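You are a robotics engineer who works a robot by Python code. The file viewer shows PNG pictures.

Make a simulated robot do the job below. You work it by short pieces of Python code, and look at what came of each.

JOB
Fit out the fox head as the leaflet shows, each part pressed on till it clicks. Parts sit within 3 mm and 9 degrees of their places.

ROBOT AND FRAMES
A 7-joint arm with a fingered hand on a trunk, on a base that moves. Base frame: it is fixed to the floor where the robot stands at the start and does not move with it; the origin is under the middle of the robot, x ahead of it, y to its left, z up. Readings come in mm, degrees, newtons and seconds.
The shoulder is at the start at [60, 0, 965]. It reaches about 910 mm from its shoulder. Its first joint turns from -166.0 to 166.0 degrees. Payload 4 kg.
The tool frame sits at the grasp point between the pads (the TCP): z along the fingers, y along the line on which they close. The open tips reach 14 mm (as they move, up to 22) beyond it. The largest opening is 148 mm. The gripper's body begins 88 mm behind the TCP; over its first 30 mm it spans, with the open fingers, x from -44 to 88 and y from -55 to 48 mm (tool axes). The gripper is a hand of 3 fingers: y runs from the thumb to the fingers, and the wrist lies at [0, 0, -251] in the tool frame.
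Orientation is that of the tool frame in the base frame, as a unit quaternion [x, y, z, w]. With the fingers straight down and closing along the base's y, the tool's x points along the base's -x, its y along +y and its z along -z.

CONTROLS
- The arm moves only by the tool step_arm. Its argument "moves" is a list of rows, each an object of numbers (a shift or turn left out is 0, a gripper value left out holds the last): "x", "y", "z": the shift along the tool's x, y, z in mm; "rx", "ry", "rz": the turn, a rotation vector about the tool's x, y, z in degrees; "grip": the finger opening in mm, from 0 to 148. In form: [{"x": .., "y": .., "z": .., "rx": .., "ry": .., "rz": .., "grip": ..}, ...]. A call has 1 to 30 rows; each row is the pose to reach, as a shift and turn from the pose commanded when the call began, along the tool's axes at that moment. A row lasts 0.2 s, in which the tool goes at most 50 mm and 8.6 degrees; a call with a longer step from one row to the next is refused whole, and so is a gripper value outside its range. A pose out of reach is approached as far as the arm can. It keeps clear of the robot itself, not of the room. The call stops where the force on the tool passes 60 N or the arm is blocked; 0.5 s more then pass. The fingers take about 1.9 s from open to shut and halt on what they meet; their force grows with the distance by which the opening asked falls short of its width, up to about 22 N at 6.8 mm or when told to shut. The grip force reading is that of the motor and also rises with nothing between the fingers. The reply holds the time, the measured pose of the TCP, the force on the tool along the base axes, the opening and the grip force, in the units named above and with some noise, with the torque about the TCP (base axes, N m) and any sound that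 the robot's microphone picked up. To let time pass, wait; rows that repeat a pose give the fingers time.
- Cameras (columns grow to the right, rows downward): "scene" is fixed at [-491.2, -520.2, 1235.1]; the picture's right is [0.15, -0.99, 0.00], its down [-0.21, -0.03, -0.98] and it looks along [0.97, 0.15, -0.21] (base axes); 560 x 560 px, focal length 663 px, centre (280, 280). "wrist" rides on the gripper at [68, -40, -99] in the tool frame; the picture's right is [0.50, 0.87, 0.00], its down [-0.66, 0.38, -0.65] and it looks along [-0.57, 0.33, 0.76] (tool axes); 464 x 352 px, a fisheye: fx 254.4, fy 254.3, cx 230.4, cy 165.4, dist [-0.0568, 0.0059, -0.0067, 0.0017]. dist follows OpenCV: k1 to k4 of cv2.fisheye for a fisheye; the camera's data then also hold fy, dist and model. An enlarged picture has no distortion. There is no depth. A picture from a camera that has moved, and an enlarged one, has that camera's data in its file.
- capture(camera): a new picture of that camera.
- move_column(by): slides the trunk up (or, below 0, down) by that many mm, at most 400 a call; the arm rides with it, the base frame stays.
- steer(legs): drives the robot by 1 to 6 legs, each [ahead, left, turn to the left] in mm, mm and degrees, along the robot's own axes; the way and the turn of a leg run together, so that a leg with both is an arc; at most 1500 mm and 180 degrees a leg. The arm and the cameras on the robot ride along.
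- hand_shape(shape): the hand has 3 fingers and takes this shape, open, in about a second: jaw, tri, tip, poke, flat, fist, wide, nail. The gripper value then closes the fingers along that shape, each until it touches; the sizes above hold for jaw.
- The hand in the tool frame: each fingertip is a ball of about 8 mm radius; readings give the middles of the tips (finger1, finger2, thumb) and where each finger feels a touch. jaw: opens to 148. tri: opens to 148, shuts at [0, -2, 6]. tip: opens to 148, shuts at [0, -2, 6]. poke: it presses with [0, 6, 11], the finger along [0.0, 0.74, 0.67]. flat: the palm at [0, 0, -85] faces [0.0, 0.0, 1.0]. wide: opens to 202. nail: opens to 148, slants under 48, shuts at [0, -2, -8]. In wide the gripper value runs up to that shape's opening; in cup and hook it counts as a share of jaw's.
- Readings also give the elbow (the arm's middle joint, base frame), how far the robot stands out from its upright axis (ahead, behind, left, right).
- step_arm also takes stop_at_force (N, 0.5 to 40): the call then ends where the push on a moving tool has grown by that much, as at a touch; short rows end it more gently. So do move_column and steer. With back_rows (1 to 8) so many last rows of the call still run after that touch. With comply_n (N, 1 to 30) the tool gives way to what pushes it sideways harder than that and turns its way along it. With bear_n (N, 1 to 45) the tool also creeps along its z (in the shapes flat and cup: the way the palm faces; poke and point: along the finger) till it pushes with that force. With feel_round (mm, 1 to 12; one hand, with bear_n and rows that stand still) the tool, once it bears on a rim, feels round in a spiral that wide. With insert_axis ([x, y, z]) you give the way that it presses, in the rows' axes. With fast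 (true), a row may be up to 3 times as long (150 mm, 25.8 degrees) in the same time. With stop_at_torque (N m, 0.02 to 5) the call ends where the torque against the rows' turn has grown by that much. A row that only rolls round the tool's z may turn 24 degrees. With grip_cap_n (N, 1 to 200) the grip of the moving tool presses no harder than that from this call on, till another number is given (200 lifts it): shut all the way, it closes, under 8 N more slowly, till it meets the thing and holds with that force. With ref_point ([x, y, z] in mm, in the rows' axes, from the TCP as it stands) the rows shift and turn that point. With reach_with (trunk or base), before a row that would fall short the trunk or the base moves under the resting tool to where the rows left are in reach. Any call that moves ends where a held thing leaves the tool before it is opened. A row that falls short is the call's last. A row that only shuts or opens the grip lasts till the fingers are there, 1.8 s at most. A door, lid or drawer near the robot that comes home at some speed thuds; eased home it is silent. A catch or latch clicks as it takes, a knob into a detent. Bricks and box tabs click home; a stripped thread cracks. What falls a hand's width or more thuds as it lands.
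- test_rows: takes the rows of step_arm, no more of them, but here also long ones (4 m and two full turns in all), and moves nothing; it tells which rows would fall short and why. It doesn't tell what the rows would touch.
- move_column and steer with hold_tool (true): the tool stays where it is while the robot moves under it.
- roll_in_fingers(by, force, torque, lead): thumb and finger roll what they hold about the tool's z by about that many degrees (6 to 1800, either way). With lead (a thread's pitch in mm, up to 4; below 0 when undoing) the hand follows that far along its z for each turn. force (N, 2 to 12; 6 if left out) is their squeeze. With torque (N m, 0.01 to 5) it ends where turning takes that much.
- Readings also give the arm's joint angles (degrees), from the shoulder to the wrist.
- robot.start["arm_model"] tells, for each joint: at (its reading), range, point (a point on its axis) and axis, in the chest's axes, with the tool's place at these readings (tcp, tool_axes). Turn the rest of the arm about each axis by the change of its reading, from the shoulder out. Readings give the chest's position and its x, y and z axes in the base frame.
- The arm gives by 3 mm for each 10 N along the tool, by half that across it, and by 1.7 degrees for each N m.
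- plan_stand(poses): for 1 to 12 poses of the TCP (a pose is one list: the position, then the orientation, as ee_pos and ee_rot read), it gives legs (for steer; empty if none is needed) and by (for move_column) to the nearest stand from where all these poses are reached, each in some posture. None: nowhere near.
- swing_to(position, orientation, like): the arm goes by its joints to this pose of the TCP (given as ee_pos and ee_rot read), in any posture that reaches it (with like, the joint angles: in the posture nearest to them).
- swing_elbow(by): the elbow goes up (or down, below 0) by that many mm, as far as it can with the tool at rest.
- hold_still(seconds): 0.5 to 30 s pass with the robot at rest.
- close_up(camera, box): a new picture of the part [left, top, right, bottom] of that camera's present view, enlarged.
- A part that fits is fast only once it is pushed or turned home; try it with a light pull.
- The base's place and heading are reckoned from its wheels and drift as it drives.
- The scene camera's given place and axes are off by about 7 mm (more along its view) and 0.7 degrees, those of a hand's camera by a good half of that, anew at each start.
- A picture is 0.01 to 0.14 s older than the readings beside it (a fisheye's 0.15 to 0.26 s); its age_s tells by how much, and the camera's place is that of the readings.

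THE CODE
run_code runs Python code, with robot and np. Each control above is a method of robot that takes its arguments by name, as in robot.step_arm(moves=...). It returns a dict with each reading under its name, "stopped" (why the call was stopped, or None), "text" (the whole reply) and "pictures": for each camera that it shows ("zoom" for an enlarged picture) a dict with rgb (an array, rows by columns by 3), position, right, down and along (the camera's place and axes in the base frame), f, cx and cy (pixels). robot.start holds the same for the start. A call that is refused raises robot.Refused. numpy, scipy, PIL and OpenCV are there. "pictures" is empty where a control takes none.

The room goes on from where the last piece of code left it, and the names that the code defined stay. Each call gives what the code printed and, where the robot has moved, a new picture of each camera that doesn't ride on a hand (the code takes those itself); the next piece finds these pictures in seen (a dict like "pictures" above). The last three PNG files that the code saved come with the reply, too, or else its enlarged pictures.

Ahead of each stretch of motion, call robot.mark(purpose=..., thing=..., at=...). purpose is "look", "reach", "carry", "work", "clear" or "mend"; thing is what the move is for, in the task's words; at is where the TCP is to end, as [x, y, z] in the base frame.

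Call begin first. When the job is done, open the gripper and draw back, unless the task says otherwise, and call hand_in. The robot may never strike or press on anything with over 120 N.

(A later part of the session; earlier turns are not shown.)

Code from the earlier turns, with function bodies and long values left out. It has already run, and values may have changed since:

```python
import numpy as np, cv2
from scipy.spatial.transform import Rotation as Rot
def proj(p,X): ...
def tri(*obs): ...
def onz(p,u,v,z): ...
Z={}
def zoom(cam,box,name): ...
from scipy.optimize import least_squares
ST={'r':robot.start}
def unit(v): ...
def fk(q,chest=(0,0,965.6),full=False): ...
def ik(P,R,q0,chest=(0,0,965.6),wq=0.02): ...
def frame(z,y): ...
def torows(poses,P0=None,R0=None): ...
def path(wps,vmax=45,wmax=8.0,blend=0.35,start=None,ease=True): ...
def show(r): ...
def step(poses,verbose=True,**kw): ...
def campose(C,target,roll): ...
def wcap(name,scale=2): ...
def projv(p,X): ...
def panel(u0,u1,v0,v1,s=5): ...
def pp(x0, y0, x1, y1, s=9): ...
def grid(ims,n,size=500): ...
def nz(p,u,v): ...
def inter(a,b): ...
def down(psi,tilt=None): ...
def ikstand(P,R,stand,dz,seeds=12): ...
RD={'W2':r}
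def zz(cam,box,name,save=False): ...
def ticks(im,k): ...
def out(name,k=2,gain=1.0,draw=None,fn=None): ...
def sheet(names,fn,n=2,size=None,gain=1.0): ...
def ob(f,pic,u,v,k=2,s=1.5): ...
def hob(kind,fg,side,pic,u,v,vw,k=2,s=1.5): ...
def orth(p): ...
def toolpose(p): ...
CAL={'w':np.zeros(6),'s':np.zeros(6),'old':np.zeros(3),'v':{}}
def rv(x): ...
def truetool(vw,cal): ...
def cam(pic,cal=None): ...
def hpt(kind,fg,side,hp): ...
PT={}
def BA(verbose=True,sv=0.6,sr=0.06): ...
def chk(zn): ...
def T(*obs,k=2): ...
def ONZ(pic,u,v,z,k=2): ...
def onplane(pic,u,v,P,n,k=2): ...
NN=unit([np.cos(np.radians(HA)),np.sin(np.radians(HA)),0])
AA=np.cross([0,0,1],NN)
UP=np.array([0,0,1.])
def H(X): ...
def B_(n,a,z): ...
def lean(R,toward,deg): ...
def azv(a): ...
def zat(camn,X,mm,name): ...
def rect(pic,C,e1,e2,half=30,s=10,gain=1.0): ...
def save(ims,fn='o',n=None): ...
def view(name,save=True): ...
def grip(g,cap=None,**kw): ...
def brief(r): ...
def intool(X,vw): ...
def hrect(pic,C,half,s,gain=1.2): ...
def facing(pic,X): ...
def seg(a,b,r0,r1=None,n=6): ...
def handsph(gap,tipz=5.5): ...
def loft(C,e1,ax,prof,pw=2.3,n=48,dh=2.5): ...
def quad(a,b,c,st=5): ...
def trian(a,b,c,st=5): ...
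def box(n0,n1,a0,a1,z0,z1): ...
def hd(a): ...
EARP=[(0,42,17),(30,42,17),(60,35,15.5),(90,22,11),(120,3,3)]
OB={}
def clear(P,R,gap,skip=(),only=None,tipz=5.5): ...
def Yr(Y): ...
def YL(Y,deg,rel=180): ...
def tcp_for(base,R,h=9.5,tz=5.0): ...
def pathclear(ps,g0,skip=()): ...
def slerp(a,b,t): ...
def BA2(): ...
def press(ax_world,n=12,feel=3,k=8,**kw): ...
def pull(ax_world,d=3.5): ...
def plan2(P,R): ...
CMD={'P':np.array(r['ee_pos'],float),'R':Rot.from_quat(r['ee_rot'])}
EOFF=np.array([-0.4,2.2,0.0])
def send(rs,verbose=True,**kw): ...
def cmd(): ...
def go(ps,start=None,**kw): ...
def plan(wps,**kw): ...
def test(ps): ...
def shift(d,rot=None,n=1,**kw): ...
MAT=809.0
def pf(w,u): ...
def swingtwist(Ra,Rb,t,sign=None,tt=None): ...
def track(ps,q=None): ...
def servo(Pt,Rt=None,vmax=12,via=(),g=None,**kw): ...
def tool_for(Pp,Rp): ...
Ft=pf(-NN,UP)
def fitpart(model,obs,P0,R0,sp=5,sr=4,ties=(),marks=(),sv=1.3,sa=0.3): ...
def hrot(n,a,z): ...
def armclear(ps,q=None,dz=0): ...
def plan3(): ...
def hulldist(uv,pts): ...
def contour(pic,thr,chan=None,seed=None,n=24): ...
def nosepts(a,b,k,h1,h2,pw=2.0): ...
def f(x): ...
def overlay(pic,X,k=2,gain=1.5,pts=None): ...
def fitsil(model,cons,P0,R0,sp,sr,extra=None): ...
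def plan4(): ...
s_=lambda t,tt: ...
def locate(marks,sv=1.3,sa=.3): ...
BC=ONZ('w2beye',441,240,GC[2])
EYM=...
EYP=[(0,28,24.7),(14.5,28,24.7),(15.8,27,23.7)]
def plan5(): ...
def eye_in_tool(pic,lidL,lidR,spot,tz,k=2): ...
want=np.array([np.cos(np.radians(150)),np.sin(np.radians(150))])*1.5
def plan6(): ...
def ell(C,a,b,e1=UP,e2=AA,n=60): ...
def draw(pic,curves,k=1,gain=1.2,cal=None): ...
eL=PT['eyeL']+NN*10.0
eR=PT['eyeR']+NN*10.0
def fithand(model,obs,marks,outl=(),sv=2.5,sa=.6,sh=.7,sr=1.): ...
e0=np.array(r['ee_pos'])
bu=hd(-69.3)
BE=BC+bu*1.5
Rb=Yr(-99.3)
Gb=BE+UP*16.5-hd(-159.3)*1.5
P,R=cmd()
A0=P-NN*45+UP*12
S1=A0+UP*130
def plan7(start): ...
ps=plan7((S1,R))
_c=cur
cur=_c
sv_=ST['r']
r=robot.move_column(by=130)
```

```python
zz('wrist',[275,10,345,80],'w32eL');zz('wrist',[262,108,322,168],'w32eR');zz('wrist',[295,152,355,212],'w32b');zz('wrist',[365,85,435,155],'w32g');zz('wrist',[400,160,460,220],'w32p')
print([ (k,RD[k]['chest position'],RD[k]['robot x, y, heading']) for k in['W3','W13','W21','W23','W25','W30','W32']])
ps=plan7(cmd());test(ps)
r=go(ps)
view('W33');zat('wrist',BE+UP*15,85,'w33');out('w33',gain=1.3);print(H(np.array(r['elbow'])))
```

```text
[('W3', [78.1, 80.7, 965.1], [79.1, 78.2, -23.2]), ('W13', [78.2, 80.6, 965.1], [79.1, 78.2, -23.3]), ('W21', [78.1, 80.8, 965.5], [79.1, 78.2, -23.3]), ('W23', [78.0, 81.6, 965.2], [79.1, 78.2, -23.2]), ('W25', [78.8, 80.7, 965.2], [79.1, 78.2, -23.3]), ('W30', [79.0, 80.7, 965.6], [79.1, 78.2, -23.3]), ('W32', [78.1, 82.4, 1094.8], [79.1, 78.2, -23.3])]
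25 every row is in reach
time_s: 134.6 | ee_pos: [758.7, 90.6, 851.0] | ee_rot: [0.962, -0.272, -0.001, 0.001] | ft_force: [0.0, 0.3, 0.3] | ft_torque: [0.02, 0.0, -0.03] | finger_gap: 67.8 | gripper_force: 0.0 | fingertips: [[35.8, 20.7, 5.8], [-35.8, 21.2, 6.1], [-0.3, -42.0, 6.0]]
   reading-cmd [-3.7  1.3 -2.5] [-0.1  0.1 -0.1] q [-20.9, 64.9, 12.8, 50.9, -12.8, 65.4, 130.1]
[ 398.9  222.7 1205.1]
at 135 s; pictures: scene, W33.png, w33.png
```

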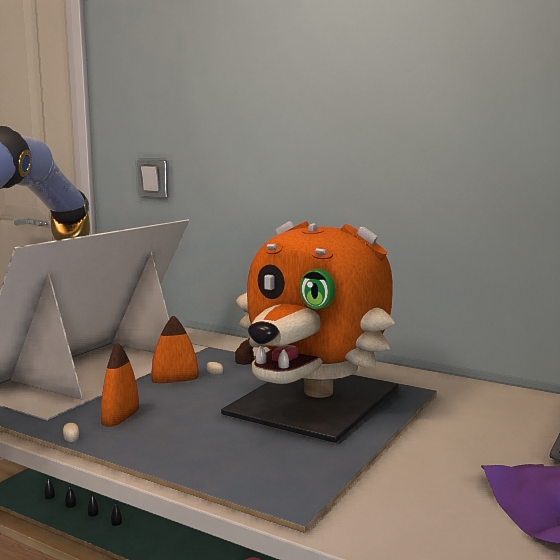

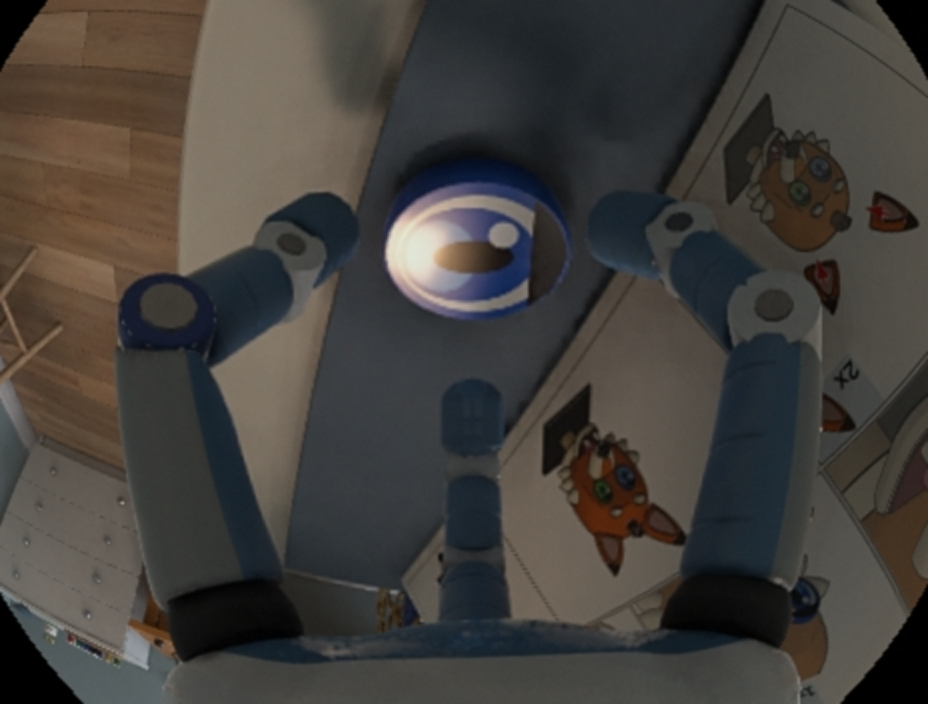

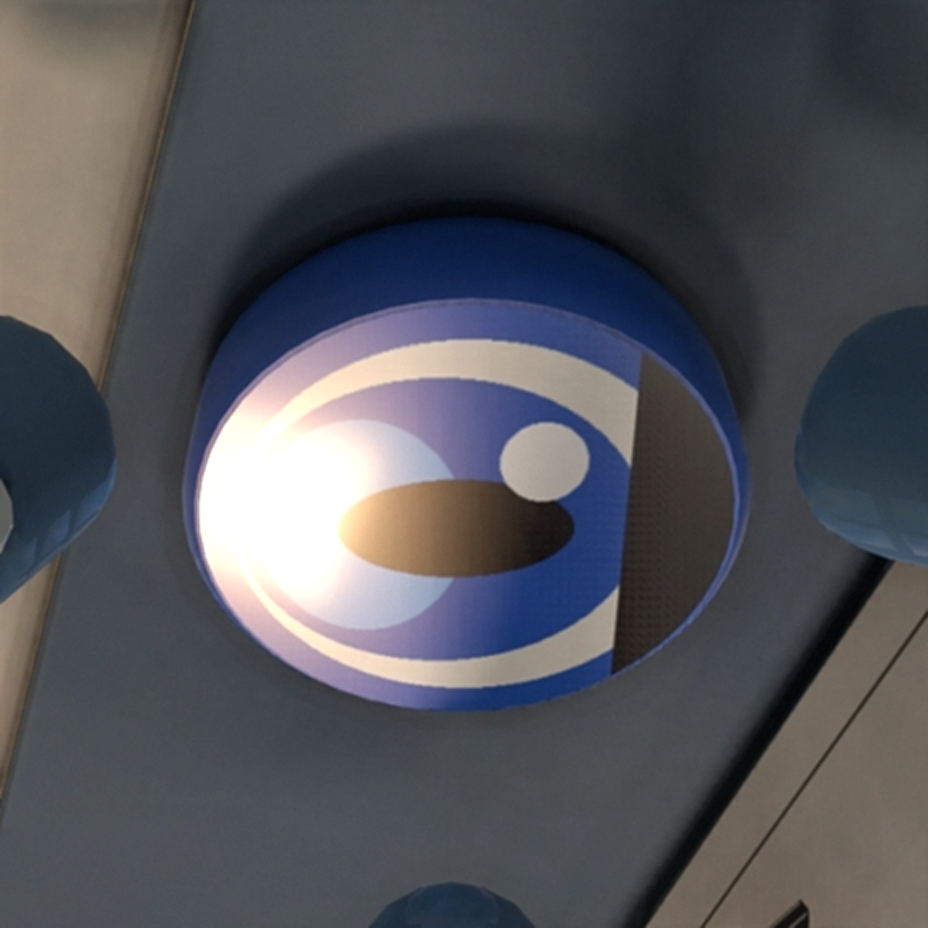

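```python
print(cur()[0],r['ee_pos'])
tz=(cur()[0][2]+r['ee_pos'][2])/2-824.8
c,Rr=eye_in_tool('w33',(641,352),(611,674),(544,461),tz)
u_=Rr.apply([1,0,0]);rz=np.degrees(np.arctan2(u_[1],u_[0]))-60
d=np.r_[c[:2]-want,tz-1.0];print(d,rz)
rs=[dict(x=d[0]*t2,y=d[1]*t2,z=d[2]*t,rz=rz*t2) for t,t2 in[(.3,.5),(.7,1),(1,1)]]
r=send(rs)
if r['ft_force'][2]<3:r=send([dict(grip=0)],grip_cap_n=12)
view('W34',False);zat('wrist',BE+UP*15,85,'w34');out('w34',gain=1.3)
```

```text
[757.9  92.7 851.6] [758.7, 90.6, 851.0]
lid width 38.35 centre [ 1.2  1.8 26.5] up az 59.8
[ 2.5  1.  25.5] -0.23443715892572925
time_s: 135.6 | ee_pos: [761.2, 88.5, 825.3] | ee_rot: [0.962, -0.272, -0.001, 0.001] | ft_force: [0.6, -0.1, -0.2] | ft_torque: [-0.03, 0.0, 0.01] | finger_gap: 67.8 | gripper_force: 0.0 | fingertips: [[35.8, 20.7, 5.8], [-35.8, 21.2, 6.1], [-0.3, -42.0, 6.0]]
   reading-cmd [-2.8  1.4 -2.7] [-0.1  0.1 -0.3] q [-20.9, 67.7, 12.3, 50.0, -12.7, 63.4, 129.7]
time_s: 136.9 | ee_pos: [761.5, 88.6, 825.8] | ee_rot: [0.962, -0.272, 0.0, 0.001] | ft_force: [0.6, 0.8, -0.1] | mean force: [0.18, 0.09, 0.31] | ft_torque: [0.0, -0.01, 0.0] | finger_gap: 49.2 | gripper_force: 12.3 | fingertips: [[27.6, 16.1, 4.9], [-28.9, 17.3, 6.0], [-0.2, -30.6, 5.0]] | touch: [[22.6, 13.8, 4.5], [-24.5, 15.3, 6.0], [-1.4, -26.6, 6.3]]
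   reading-cmd [-2.5  1.5 -2.2] [-0.1  0.  -0.3] q [-20.9, 67.6, 12.3, 50.0, -12.7, 63.4, 129.7]
at 137 s; pictures: scene, w34.png
```

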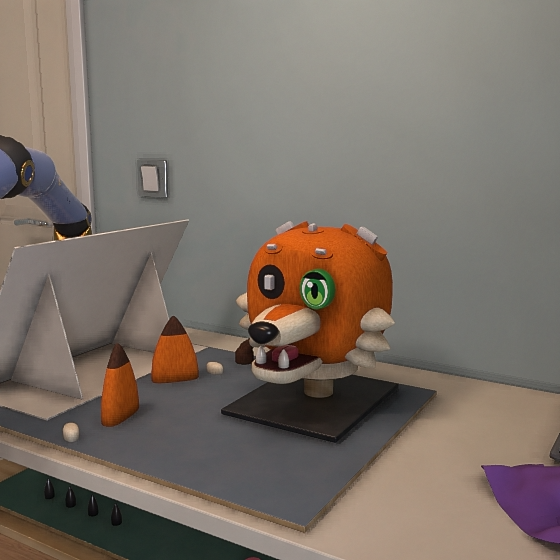

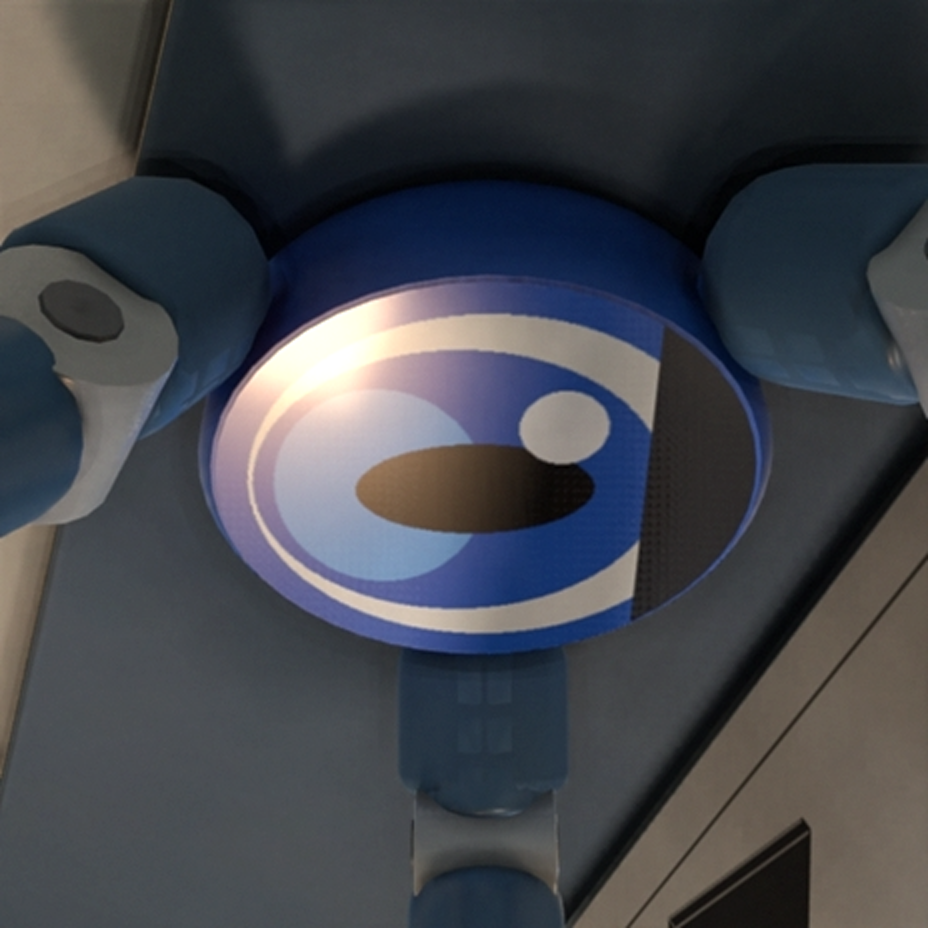

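```python
for k,uv in [('spot',(204,254)),('lidL',(151,204)),('lidR',(330,223)),('pupil',(239,302))]:
    X=onplane('sGreen',*uv,eL-NN*15.8,NN,1);print(k,H(X-eL-Ft.apply(EYM[k])))
HOLD=eye_in_tool('w34',(665,327),(631,621),(565,427),0.8)
Pq,Rq=tool_for(eR,Ft);Ph=Pq-NN*17
print(clear(Pq,Rq,49),clear(Pq,Rq,66))
def plan8():
    P,R=cmd();s=lambda t,tt:swingtwist(R,Rq,t,None,tt)
    return plan([(P+UP*90,R,None),(B_(640,340,1050),s(0,.1),None),(B_(570,220,1145),s(0,.25),None),(B_(505,50,1150),s(.25,.5),None),(B_(475,-90,1095),s(.7,.8),None),(Ph-NN*45+UP*12,Rq,None),(Ph,Rq,None)],vmax=46,wmax=8.3,blend=.45)
ps=plan8();pc=pathclear(ps[2:],49);print(pc,armclear(ps));test(ps)
if min(v[0] for k,v in pc.items() if k!='table')>5:
    robot.mark(purpose='carry',thing='blue eye',at=Pq.round().tolist())
    r=go(ps)
    view('W35');zat('scene',eR-NN*25,130,'s35');zat('wrist',eR-NN*25,100,'w35');out('w35',gain=1.2);out('s35')
```

```text
spot [ 0.   0.8 -0.2]
lidL [ 0.   1.1 -0.2]
lidR [0.  0.9 0.3]
pupil [ 0.   0.9 -0. ]
lid width 38.65 centre [-2.4  2.2  0.8] up az 60.0
{'face': (3.5, 'ft'), 'eyepegs': (12.7, 'f1'), 'snoutm': (17.1, 'ft'), 'nosem': (10.1, 'body'), 'geyem': (10.8, 'f2')} {'face': (3.5, 'ft'), 'eyepegs': (21.0, 'f1'), 'snoutm': (17.6, 'ft'), 'nosem': (10.1, 'body'), 'geyem': (6.8, 'f2')}
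{'snoutm': (18.6, 'ft'), 'eyepegs': (19.2, 'f1'), 'nosem': (21.7, 'body'), 'geyem': (22.2, 'f2'), 'face': (20.4, 'ft')} ({'leaflet': 59}, array([ -68.,  -84., -108.,  133.,  -48.,  -26.,  -17.]), np.float64(0.0), array([  -0.7, -216.1, 1118.5]))
24 every row is in reach
time_s: 142.4 | ee_pos: [454.0, -347.4, 1014.4] | ee_rot: [0.67, 0.231, 0.532, 0.464] | ft_force: [-0.7, 0.1, -0.1] | ft_torque: [0.0, 0.01, -0.02] | finger_gap: 47.6 | gripper_force: 11.9 | fingertips: [[27.6, 16.1, 4.9], [-28.9, 17.3, 6.0], [-0.7, -30.0, 5.9]] | touch: [[23.2, 13.7, 5.4], [-23.9, 14.8, 5.9], [-1.2, -23.8, 5.6]]
   reading-cmd [-1.8 -1.2 -3.4] [-0.   0.3  0.1] q [-68.3, -81.2, -109.8, 132.8, -50.9, -27.9, -12.7]
at 142 s; pictures: scene, W35.png, w35.png, s35.png
```

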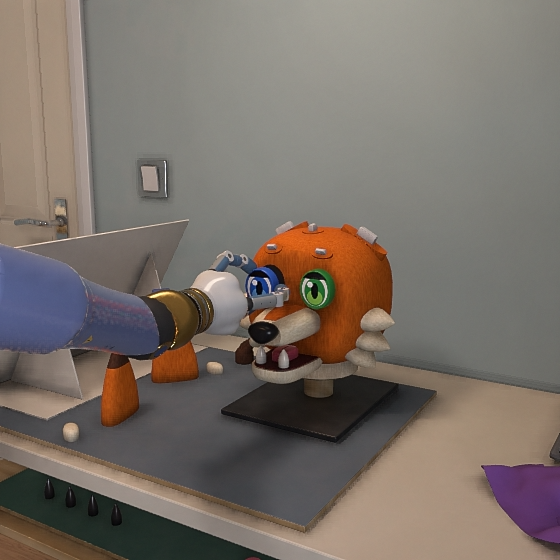

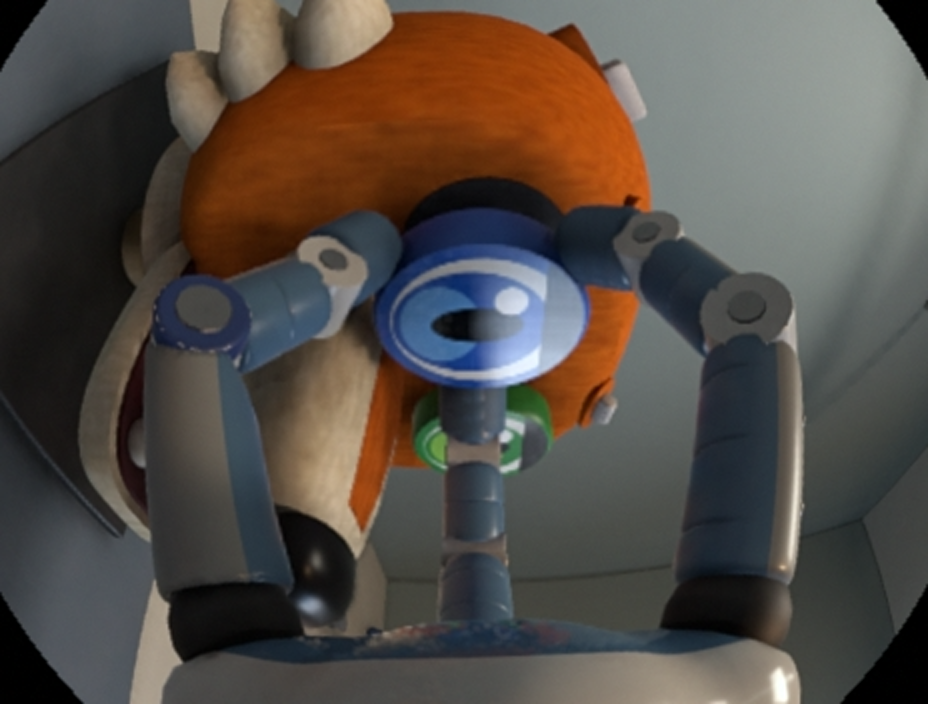

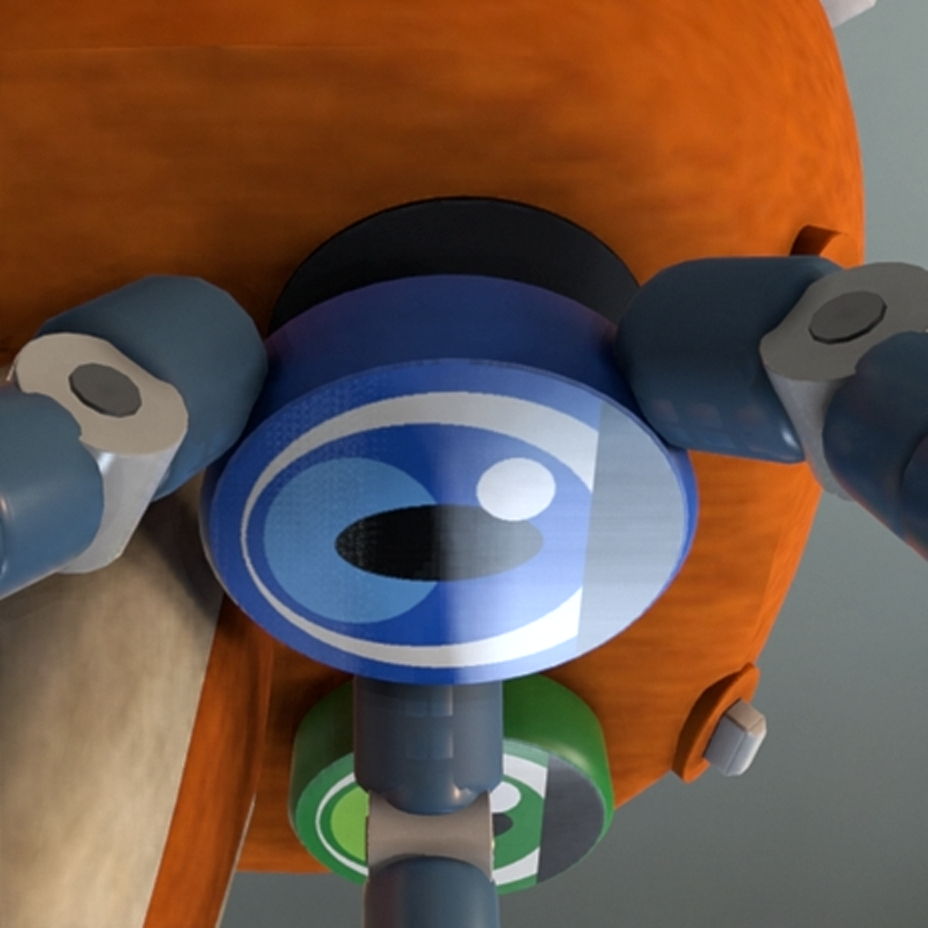

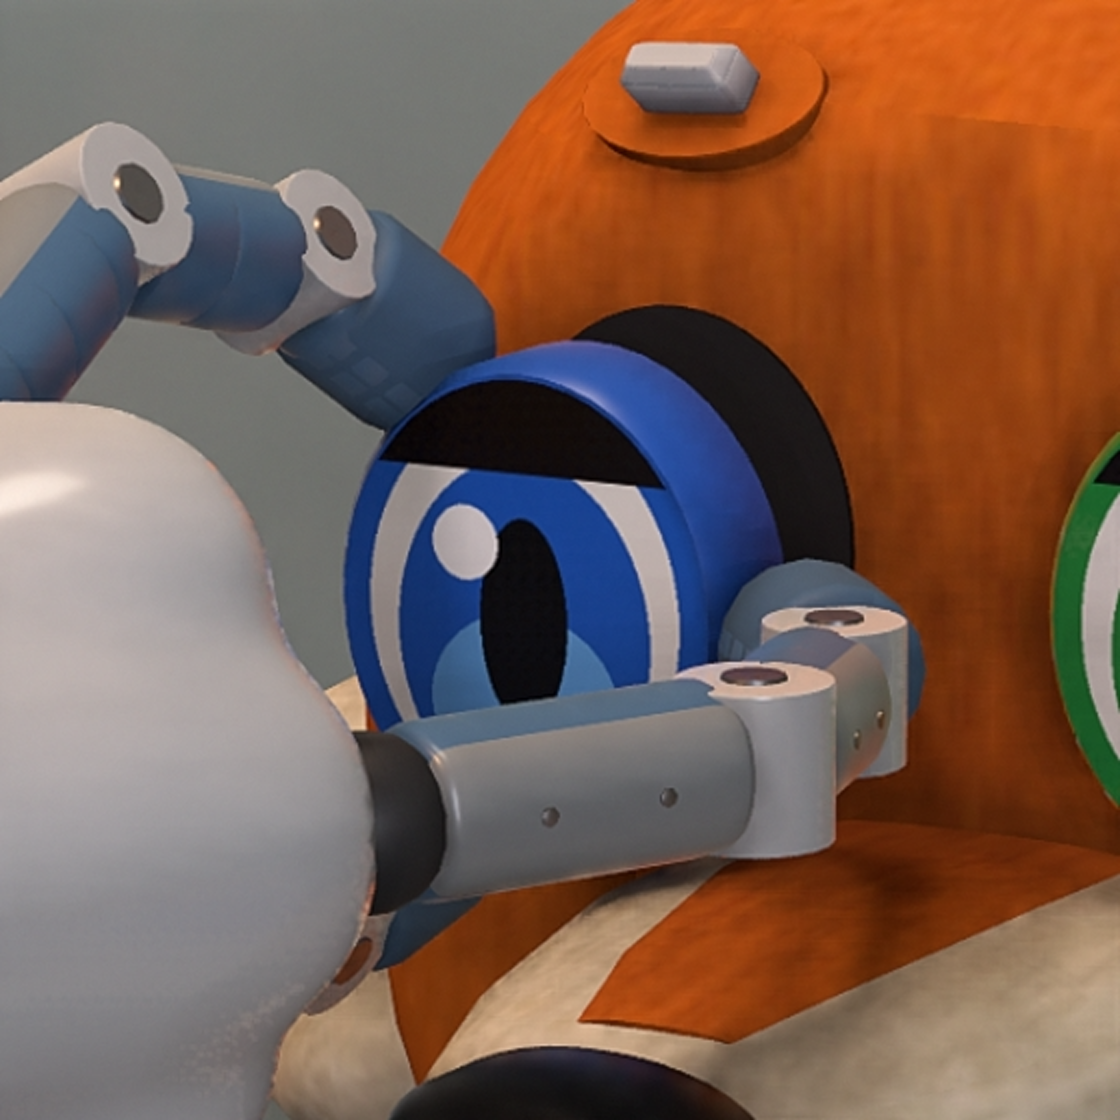

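```python
zz('wrist',[150,225,210,285],'w35p');zz('wrist',[270,172,330,232],'w35b');zz('wrist',[270,5,340,75],'w35ear')
sheet(['w35p','w35b','w35ear'],'sh',3,gain=1.3)
Pp,Rp_=fithand(EYM,[('lidL','w35',602,404,2),('lidR','w35',577,655,2),('spot','w35',516,489,2),('spot','s35',465,541,2),('lidR','s35',666,489,2),('lidL','s35',379,459,2)],
  [(eL+Ft.apply(EYM['lidL'])+AA*.6-NN*.5,'w35',549,754,2),(eL+Ft.apply(EYM['lidR'])+AA*.6-NN*.5,'w35',537,884,2)],
  [(ell(eR,26.8,23.5),'w35',[(470,197),(380,213),(560,215),(290,295),(630,275)],2,False)])
print(H(Pp-eR),H(np.degrees((Rp_*Ft.inv()).as_rotvec())))
print(proj(cam('w35p'),PT['mpatchN']),proj(cam('w35b'),PT['browL']))
```

```text
view [-2.4 -0.9 -1.9] [0.2 0.6 0.4] hold [ 0.7  1.8 -1.4  0.1  0.  -1. ] 
res [ 0.1 -0.7 -0.9 -0.2  0.4  0.1 -0.3  0.3  0.5  0.   0.3  0.3  0.6 -1.
 -0.6 -0.2  1.   0.8  1.1 -1.6 -0.3] 
sd [0.6 0.4 0.2]
[-21.5  -1.7  -2.6] [-0.9  0.9  0.7]
[208.4 178.7] [269.8 270.1]
at 142 s; pictures: sh.png
```

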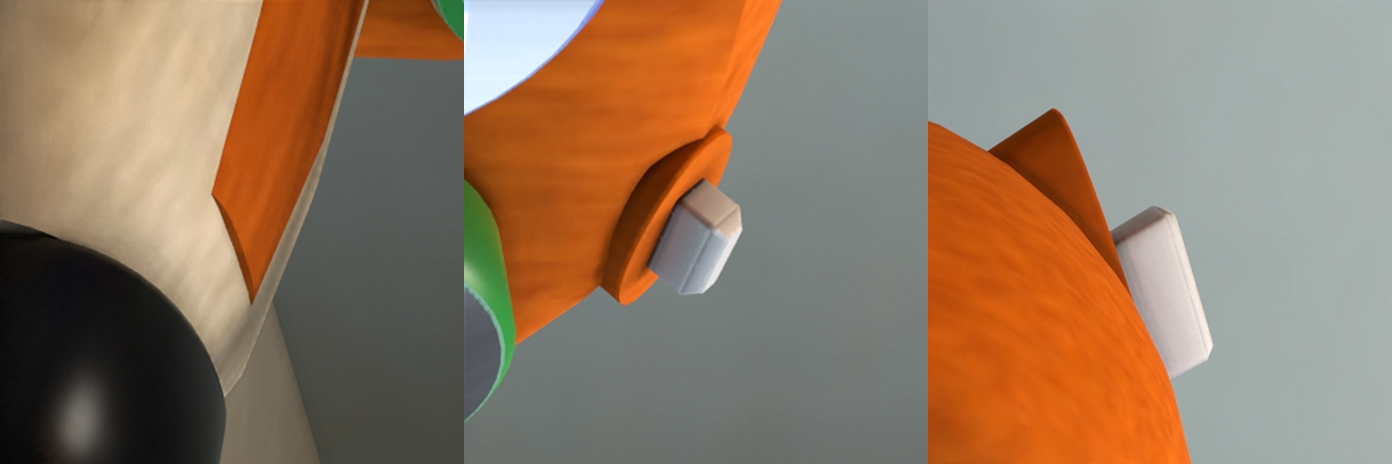

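```python
CAL['v'].pop('W35')
Pp,Rp_=fithand(EYM,[('lidL','w35',602,404,2),('lidR','w35',577,655,2),('spot','w35',516,489,2),('spot','s35',465,541,2),('lidR','s35',666,489,2),('lidL','s35',379,459,2)],
  [(eL+Ft.apply(EYM['lidL'])+AA*.6-NN*.5,'w35',549,754,2),(eL+Ft.apply(EYM['lidR'])+AA*.6-NN*.5,'w35',537,884,2),('mpatchN','w35p',212,194,1),('browL','w35b',258,262,1)],
  [(ell(eR,26.8,23.5),'w35',[(470,197),(380,213),(560,215),(290,295),(630,275)],2,False)])
e=H(Pp-eR);print(e)
d=NN*(-e[0]-13)+AA*(.6-e[1])+UP*(.3-e[2])
robot.mark(purpose='work',thing='blue eye',at=(cmd()[0]+d+NN*13).round().tolist())
r=shift(d,n=2)
e0=np.array(r['ee_pos'])
r=press(NN,12,4)
print(H(np.array(r['ee_pos'])-e0))
view('W36',False);zat('scene',eR-NN*15,130,'s36');zat('wrist',eR-NN*10,100,'w36');save([Z['w36']['rgb'],Z['s36']['rgb']])
```

```text
view [-1.8 -0.9 -2. ] [ 0.1 -0.1  0.1] hold [ 0.8  1.7 -1.6  0.2  0.1 -1. ] 
res [ 0.3 -0.7 -0.8 -0.3  0.5  0.1 -0.   0.4  0.2  0.1  0.5  0.5  0.  -1.1
 -1.3 -0.7  0.1 -0.7  1.6  0.7  1.2  0.8  1.5 -2.1  0.3] 
sd [0.4 0.4 0.2]
[-21.1  -1.6  -2.5]
time_s: 143.3 | ee_pos: [462.3, -348.0, 1018.2] | ee_rot: [0.67, 0.231, 0.531, 0.464] | ft_force: [-0.7, -0.3, -0.2] | ft_torque: [0.03, 0.03, 0.03] | finger_gap: 47.2 | gripper_force: 11.6 | fingertips: [[28.1, 16.4, 6.1], [-28.9, 17.7, 6.2], [-0.6, -28.9, 6.2]] | touch: [[24.1, 15.0, 6.2], [-24.0, 16.1, 5.7], [-0.9, -24.2, 7.3]]
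   reading-cmd [-1.8 -0.9 -2.4] [-0.1  0.3  0.1] q [-71.2, -77.8, -111.4, 132.3, -51.0, -31.3, -9.7]
time_s: 148.0 | ee_pos: [475.1, -353.3, 1015.6] | ee_rot: [0.665, 0.224, 0.54, 0.465] | ft_force: [-5.1, 3.1, -0.5] | mean force: [-3.69, 1.62, -1.61] | ft_torque: [-0.03, 0.0, 0.03] | finger_gap: 50.2 | gripper_force: 11.2 | fingertips: [[28.7, 16.7, 5.5], [-28.4, 16.4, 4.9], [0.0, -29.2, 5.0]] | touch: [[24.5, 14.9, 5.8], [-23.5, 16.4, 4.6], [-0.4, -24.0, 4.8]] | the tool went since the first touch: [8.4, -4.0, -0.7] | heard: snap | stopped in row 8: it sank and bears again, or is held from two sides; the commanded pose is now the measured one
   reading-cmd [0. 0. 0.] [0. 0. 0.] q [-73.4, -79.8, -111.5, 130.2, -51.2, -32.1, -9.9]
[13.9 -0.1 -2.6]
at 148 s; pictures: scene, o.png
```

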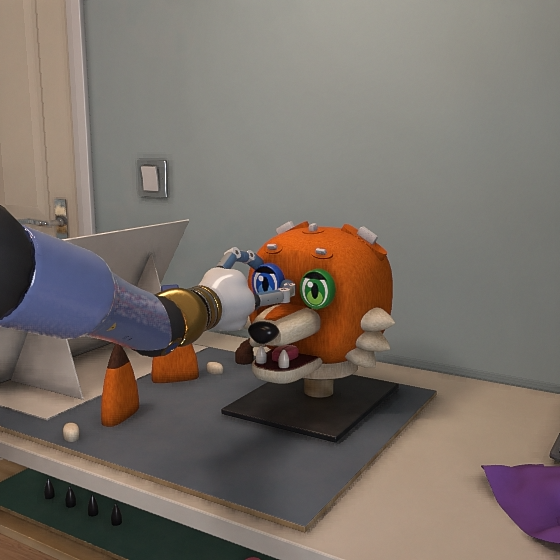

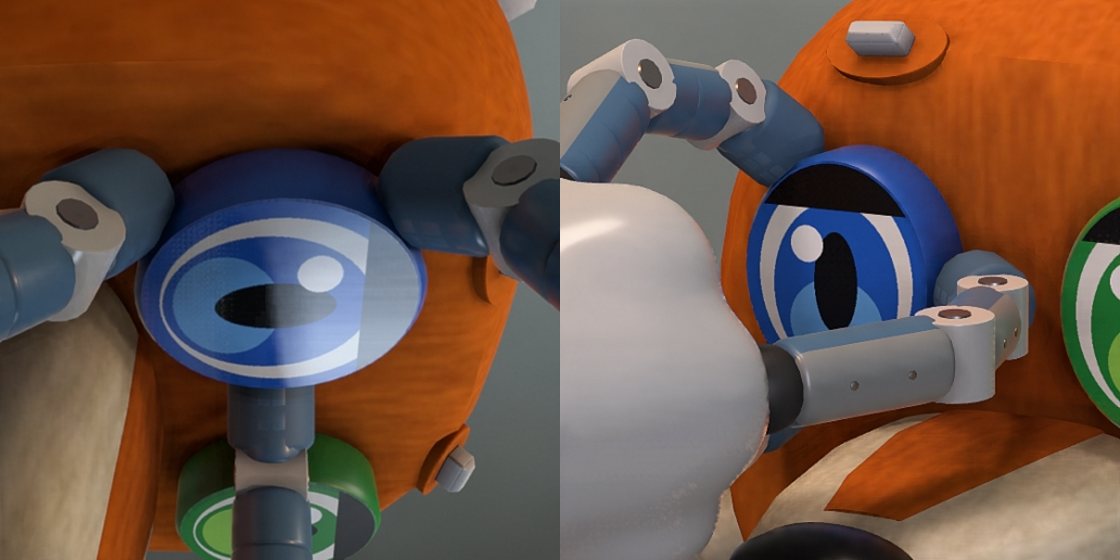

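```python
r=pull(-NN,5)
OB['beyem']=loft(eR,UP,-NN,EYP,2)
AM_=-191.6
def seatframe(x,side):
    # x: n, a_off, z, forward tilt, outward tilt, spin ; side +1 = +a
    w=unit(UP-NN*np.tan(np.radians(x[3]))+side*AA*np.tan(np.radians(x[4])))
    l=unit(AA-w*(AA@w));l=Rot.from_rotvec(w*np.radians(side*x[5])).apply(l)
    return B_(x[0],AM_+side*x[1],x[2]),w,l,np.cross(w,l)
def curvedist(uv,pts):
    d=[]
    a,b=uv[:-1],uv[1:];ab=b-a
    for p in pts:
        t=np.clip(((p-a)*ab).sum(1)/np.maximum((ab*ab).sum(1),1e-9),0,1);q=a+t[:,None]*ab;i=np.argmin(((q-p)**2).sum(1))
        nrm=np.array([-ab[i,1],ab[i,0]]);d.append((p-q[i])@nrm/max(np.linalg.norm(nrm),1e-9))
    return np.array(d)
BO=[('sTop2',1,2,[(45,525),(60,558),(100,574),(150,578),(200,566),(240,545),(265,512),(255,485)]),
    ('sTop2',-1,2,[(607,565),(625,605),(680,632),(750,641),(820,630),(860,608),(870,585),(850,553)]),
    ('w4top',1,2,[(465,200),(482,167),(520,149),(570,146),(630,160),(685,191),(712,235),(700,270),(660,292),(600,297),(540,284),(490,252)]),
    ('w30b',1,1,[(175,150),(185,122),(222,155),(257,205),(280,265),(283,295),(265,283)]),
    ('w35b',-1,1,[(268,150),(259,131),(225,165),(185,225),(160,280),(162,303),(178,288)]),
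    ('w2head',1,2,[(512,770),(528,748),(550,748),(570,775),(572,810),(560,835)])]
BP=[('sTop2',1,2,[(88,474),(160,474),(163,494),(85,494)]),('sTop2',-1,2,[(678,522),(775,535),(768,557),(672,546)]),('w4top',1,2,[(560,224),(657,247),(650,268),(553,243)])]
BCn=[('w30b',1,182,248,1),('w35b',-1,258,262,1),('w2head',1,520,821,2),('w21t',-1,248,301,1)]
def f(x):
    res=[]
    for pic,sd,k,pts in BO:
        C,w,l,m=seatframe(x,sd);c=cam(pic);u,v=projv(c,ell(C,x[6],x[7],l,m,80));sc=c['f']/((C-c['position'])@c['along'])
        res+=list(curvedist(np.c_[u,v],(np.array(pts)+.5)/k)/sc/(.3 if pic in('sTop2','w4top') else .8))
    for pic,sd,k,pts in BP:
        C,w,l,m=seatframe(x,sd);c=cam(pic);X=np.array([C+w*x[8]+i*l*x[9]+j*m*x[10] for i in(1,-1) for j in(1,-1)]);uv=np.c_[projv(c,X)];sc=c['f']/((C-c['position'])@c['along'])
        for p_ in (np.array(pts)+.5)/k:res+=list((uv[np.argmin(((uv-p_)**2).sum(1))]-p_)/sc/.3)
    for pic,sd,u,v,k in BCn:
        C,w,l,m=seatframe(x,sd);c=cam(pic);sc=c['f']/((C-c['position'])@c['along']);res+=list((proj(c,C+w*x[8])-[(u+.5)/k,(v+.5)/k])/sc/.8)
    return np.array(res)
s=least_squares(f,[588,41,1070,35,10,0,17,11,7,6.5,1.5],loss='soft_l1');BX=s.x;print(BX.round(1).tolist(),s.cost,np.sqrt(np.diag(np.linalg.inv(s.jac.T@s.jac))).round(1).tolist())
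def pegcurves(C,w,l,m,a,b,h,pa,pb):
    return [ell(C,a,b,l,m),np.array([C+w*h+i*l*pa+j*m*pb for i,j in[(1,1),(1,-1),(-1,-1),(-1,1),(1,1)]]),np.array([C,C+w*h])]
cv_=pegcurves(*seatframe(BX,1),*BX[6:])+pegcurves(*seatframe(BX,-1),*BX[6:])
save([draw(p_,cv_) for p_ in['sTop2','w4top','w30b','w35b','w2head','w21t']],n=3)
for sd in(1,-1):print([H(v).round(3).tolist() for v in seatframe(BX,sd)])
```

```text
time_s: 148.8 | ee_pos: [473.7, -351.4, 1016.5] | ee_rot: [0.665, 0.224, 0.54, 0.465] | ft_force: [3.1, -0.8, 1.2] | mean force: [3.42, -1.53, 0.86] | ft_torque: [-0.02, 0.07, 0.0] | finger_gap: 48.7 | gripper_force: 11.9 | fingertips: [[28.1, 16.8, 5.7], [-28.9, 18.6, 5.1], [0.0, -29.2, 5.0]] | touch: [[23.7, 14.8, 5.0], [-23.0, 15.9, 4.8], [-0.6, -22.8, 4.3]]
   reading-cmd [3.2 0.  0.9] [0. 0. 0.] q [-74.0, -77.0, -112.8, 130.6, -52.6, -34.1, -6.6]
[589.0, 41.1, 1070.1, 45.3, 9.3, -0.7, 16.9, 9.0, 7.8, 6.3, 1.5] 24.09810781720162 [0.2, 0.1, 0.1, 1.2, 0.9, 0.7, 0.1, 0.1, 0.2, 0.1, 0.1]
[[589.013, -150.544, 1070.12], [-0.707, 0.114, 0.698], [0.09, 0.993, -0.072], [-0.702, 0.012, -0.712]]
[[589.013, -232.656, 1070.12], [-0.707, -0.114, 0.698], [-0.09, 0.993, 0.072], [-0.702, -0.012, -0.712]]
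at 149 s; pictures: scene, o.png
```

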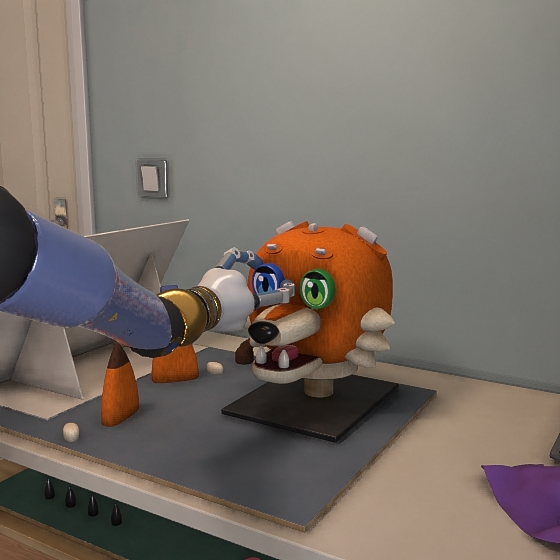

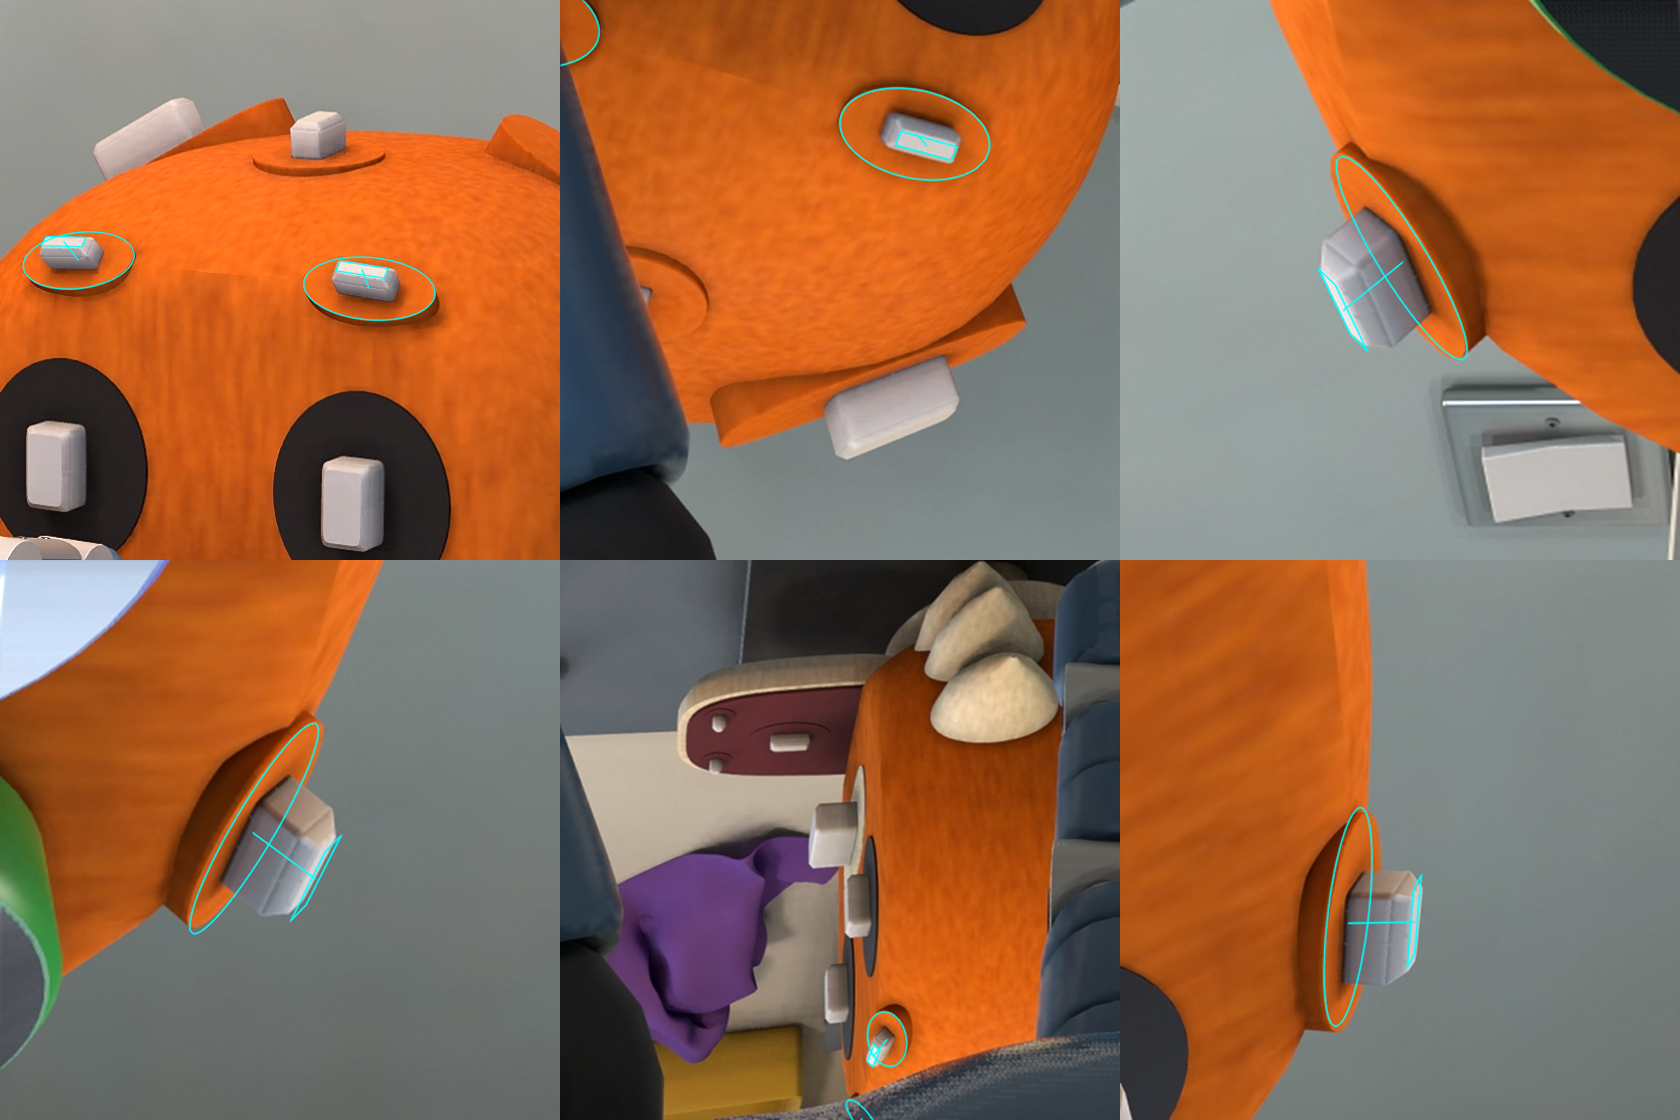

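```python
import inspect
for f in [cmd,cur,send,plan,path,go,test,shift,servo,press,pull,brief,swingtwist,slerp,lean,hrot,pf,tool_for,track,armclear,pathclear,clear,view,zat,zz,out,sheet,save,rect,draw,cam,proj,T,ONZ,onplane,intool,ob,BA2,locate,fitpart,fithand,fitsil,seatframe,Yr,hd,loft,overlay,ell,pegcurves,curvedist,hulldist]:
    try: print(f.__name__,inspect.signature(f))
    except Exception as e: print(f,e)
P,R=cmd(); print(H(P),R.round(3)); print(ST['r']['text'][:1500])
print(OB.keys()); print(EARP)
```

```text
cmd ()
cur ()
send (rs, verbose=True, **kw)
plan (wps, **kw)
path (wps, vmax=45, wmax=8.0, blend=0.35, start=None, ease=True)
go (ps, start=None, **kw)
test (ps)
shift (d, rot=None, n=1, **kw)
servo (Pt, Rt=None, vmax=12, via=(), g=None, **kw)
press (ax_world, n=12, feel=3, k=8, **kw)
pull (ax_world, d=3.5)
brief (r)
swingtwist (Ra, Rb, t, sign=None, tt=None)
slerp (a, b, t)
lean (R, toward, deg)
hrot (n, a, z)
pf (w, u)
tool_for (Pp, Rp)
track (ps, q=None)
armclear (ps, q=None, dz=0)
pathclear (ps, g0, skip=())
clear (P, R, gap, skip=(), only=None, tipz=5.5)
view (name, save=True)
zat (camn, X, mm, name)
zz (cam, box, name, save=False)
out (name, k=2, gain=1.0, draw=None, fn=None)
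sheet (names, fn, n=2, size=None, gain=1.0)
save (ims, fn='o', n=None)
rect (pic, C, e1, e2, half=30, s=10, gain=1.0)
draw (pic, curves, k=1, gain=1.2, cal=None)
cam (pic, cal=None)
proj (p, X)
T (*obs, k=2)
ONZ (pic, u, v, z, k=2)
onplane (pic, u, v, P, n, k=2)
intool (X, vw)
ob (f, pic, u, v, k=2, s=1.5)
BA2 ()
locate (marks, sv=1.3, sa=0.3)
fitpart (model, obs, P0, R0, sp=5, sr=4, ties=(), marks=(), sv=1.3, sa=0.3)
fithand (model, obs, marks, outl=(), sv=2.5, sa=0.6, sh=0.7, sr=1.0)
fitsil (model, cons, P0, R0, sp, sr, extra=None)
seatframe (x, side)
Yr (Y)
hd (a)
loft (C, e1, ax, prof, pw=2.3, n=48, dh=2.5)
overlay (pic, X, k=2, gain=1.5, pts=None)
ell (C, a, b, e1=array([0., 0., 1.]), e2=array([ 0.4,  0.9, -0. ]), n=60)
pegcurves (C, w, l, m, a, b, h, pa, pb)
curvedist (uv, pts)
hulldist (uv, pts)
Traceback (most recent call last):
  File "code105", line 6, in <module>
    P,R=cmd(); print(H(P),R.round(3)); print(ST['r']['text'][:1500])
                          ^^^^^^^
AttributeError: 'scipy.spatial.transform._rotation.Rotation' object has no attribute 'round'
at 149 s; pictures: none, as the robot has not moved
```

```python
P,R=cmd(); print(H(P),R.as_matrix().round(3)); print(ST['r']['text'][:1800])
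print(OB.keys()); print(EARP)
print({k:np.round(H(v),1) for k,v in PT.items()})
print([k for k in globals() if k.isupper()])
```

```text
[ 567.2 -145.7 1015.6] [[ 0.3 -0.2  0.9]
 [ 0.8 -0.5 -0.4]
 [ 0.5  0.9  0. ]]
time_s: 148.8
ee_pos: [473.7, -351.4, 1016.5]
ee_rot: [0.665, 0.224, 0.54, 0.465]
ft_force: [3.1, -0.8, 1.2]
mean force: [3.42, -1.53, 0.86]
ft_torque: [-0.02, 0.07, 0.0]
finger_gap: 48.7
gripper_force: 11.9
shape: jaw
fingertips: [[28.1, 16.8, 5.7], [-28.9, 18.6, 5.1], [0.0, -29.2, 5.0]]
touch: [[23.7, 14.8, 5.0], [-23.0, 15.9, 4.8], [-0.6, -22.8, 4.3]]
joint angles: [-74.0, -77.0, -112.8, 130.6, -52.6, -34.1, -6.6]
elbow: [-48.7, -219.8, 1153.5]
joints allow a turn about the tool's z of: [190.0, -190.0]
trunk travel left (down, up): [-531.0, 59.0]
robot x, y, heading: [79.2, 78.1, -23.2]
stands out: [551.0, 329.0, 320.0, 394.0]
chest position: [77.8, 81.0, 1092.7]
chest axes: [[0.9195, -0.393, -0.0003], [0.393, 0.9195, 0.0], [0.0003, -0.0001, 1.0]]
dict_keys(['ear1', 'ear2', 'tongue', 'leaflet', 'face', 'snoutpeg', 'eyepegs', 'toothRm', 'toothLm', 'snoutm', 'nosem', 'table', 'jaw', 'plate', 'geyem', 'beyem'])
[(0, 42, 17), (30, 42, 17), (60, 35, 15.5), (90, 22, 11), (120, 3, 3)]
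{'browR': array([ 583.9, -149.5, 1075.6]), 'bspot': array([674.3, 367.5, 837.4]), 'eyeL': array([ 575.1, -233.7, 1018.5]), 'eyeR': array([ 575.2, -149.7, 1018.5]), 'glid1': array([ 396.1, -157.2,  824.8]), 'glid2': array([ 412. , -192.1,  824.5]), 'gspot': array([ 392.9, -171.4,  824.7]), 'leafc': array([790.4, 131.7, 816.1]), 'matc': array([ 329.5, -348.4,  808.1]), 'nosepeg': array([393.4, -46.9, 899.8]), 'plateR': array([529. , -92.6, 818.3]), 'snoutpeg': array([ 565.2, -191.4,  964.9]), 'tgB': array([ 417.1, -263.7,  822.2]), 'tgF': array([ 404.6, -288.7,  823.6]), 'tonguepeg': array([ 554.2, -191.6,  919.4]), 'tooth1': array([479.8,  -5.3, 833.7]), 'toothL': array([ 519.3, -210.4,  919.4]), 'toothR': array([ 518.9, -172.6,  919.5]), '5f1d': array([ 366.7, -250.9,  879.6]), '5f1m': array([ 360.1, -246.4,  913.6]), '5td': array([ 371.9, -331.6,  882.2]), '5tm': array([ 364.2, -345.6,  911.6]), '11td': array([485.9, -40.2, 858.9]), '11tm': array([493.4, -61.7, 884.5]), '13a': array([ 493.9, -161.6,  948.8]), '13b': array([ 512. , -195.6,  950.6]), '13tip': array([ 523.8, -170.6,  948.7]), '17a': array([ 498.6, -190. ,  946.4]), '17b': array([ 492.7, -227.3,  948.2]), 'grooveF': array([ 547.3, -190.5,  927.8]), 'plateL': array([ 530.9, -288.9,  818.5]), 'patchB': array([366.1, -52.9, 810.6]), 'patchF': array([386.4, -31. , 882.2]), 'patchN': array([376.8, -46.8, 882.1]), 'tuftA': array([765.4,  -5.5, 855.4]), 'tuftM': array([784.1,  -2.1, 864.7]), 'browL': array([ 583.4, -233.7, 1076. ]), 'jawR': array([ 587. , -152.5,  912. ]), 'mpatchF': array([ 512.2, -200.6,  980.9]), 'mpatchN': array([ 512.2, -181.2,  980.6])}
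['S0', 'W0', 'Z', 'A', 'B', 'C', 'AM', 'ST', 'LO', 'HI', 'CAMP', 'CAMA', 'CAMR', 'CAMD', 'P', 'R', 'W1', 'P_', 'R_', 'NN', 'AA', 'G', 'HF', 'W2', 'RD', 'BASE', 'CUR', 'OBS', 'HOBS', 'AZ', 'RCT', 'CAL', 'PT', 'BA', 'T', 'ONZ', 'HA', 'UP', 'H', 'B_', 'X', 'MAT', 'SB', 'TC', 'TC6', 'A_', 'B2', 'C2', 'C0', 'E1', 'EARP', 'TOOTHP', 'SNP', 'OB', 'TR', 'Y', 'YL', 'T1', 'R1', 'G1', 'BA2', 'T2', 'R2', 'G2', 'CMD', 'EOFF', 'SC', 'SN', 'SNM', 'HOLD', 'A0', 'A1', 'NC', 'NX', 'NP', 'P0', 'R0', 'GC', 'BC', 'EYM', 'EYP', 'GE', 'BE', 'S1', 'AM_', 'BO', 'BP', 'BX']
at 149 s; pictures: none, as the robot has not moved
```

View leaf.png

```text
The path leaf.png is not an absolute path, it should start with `/`. Maybe you meant /leaf.png?
```

```python
import os
print(os.getcwd())
p=robot.capture(camera='scene'); Z['S37']=p['pictures']['scene']
a=out('S37',k=2); b=out('sTop2',k=1); c=out('w4top',k=1)
print([type(x) for x in (a,b,c)])
print({k:Z[k]['rgb'].shape for k in ['sTop2','w4top','S37','W35','w3earpeg']})
```

```text
/workdir/runs/start0
[<class 'numpy.ndarray'>, <class 'numpy.ndarray'>, <class 'numpy.ndarray'>]
{'sTop2': (560, 560, 3), 'w4top': (464, 464, 3), 'S37': (560, 560, 3), 'W35': (352, 464, 3), 'w3earpeg': (464, 464, 3)}
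at 149 s; pictures: S37.png, sTop2.png, w4top.png
```

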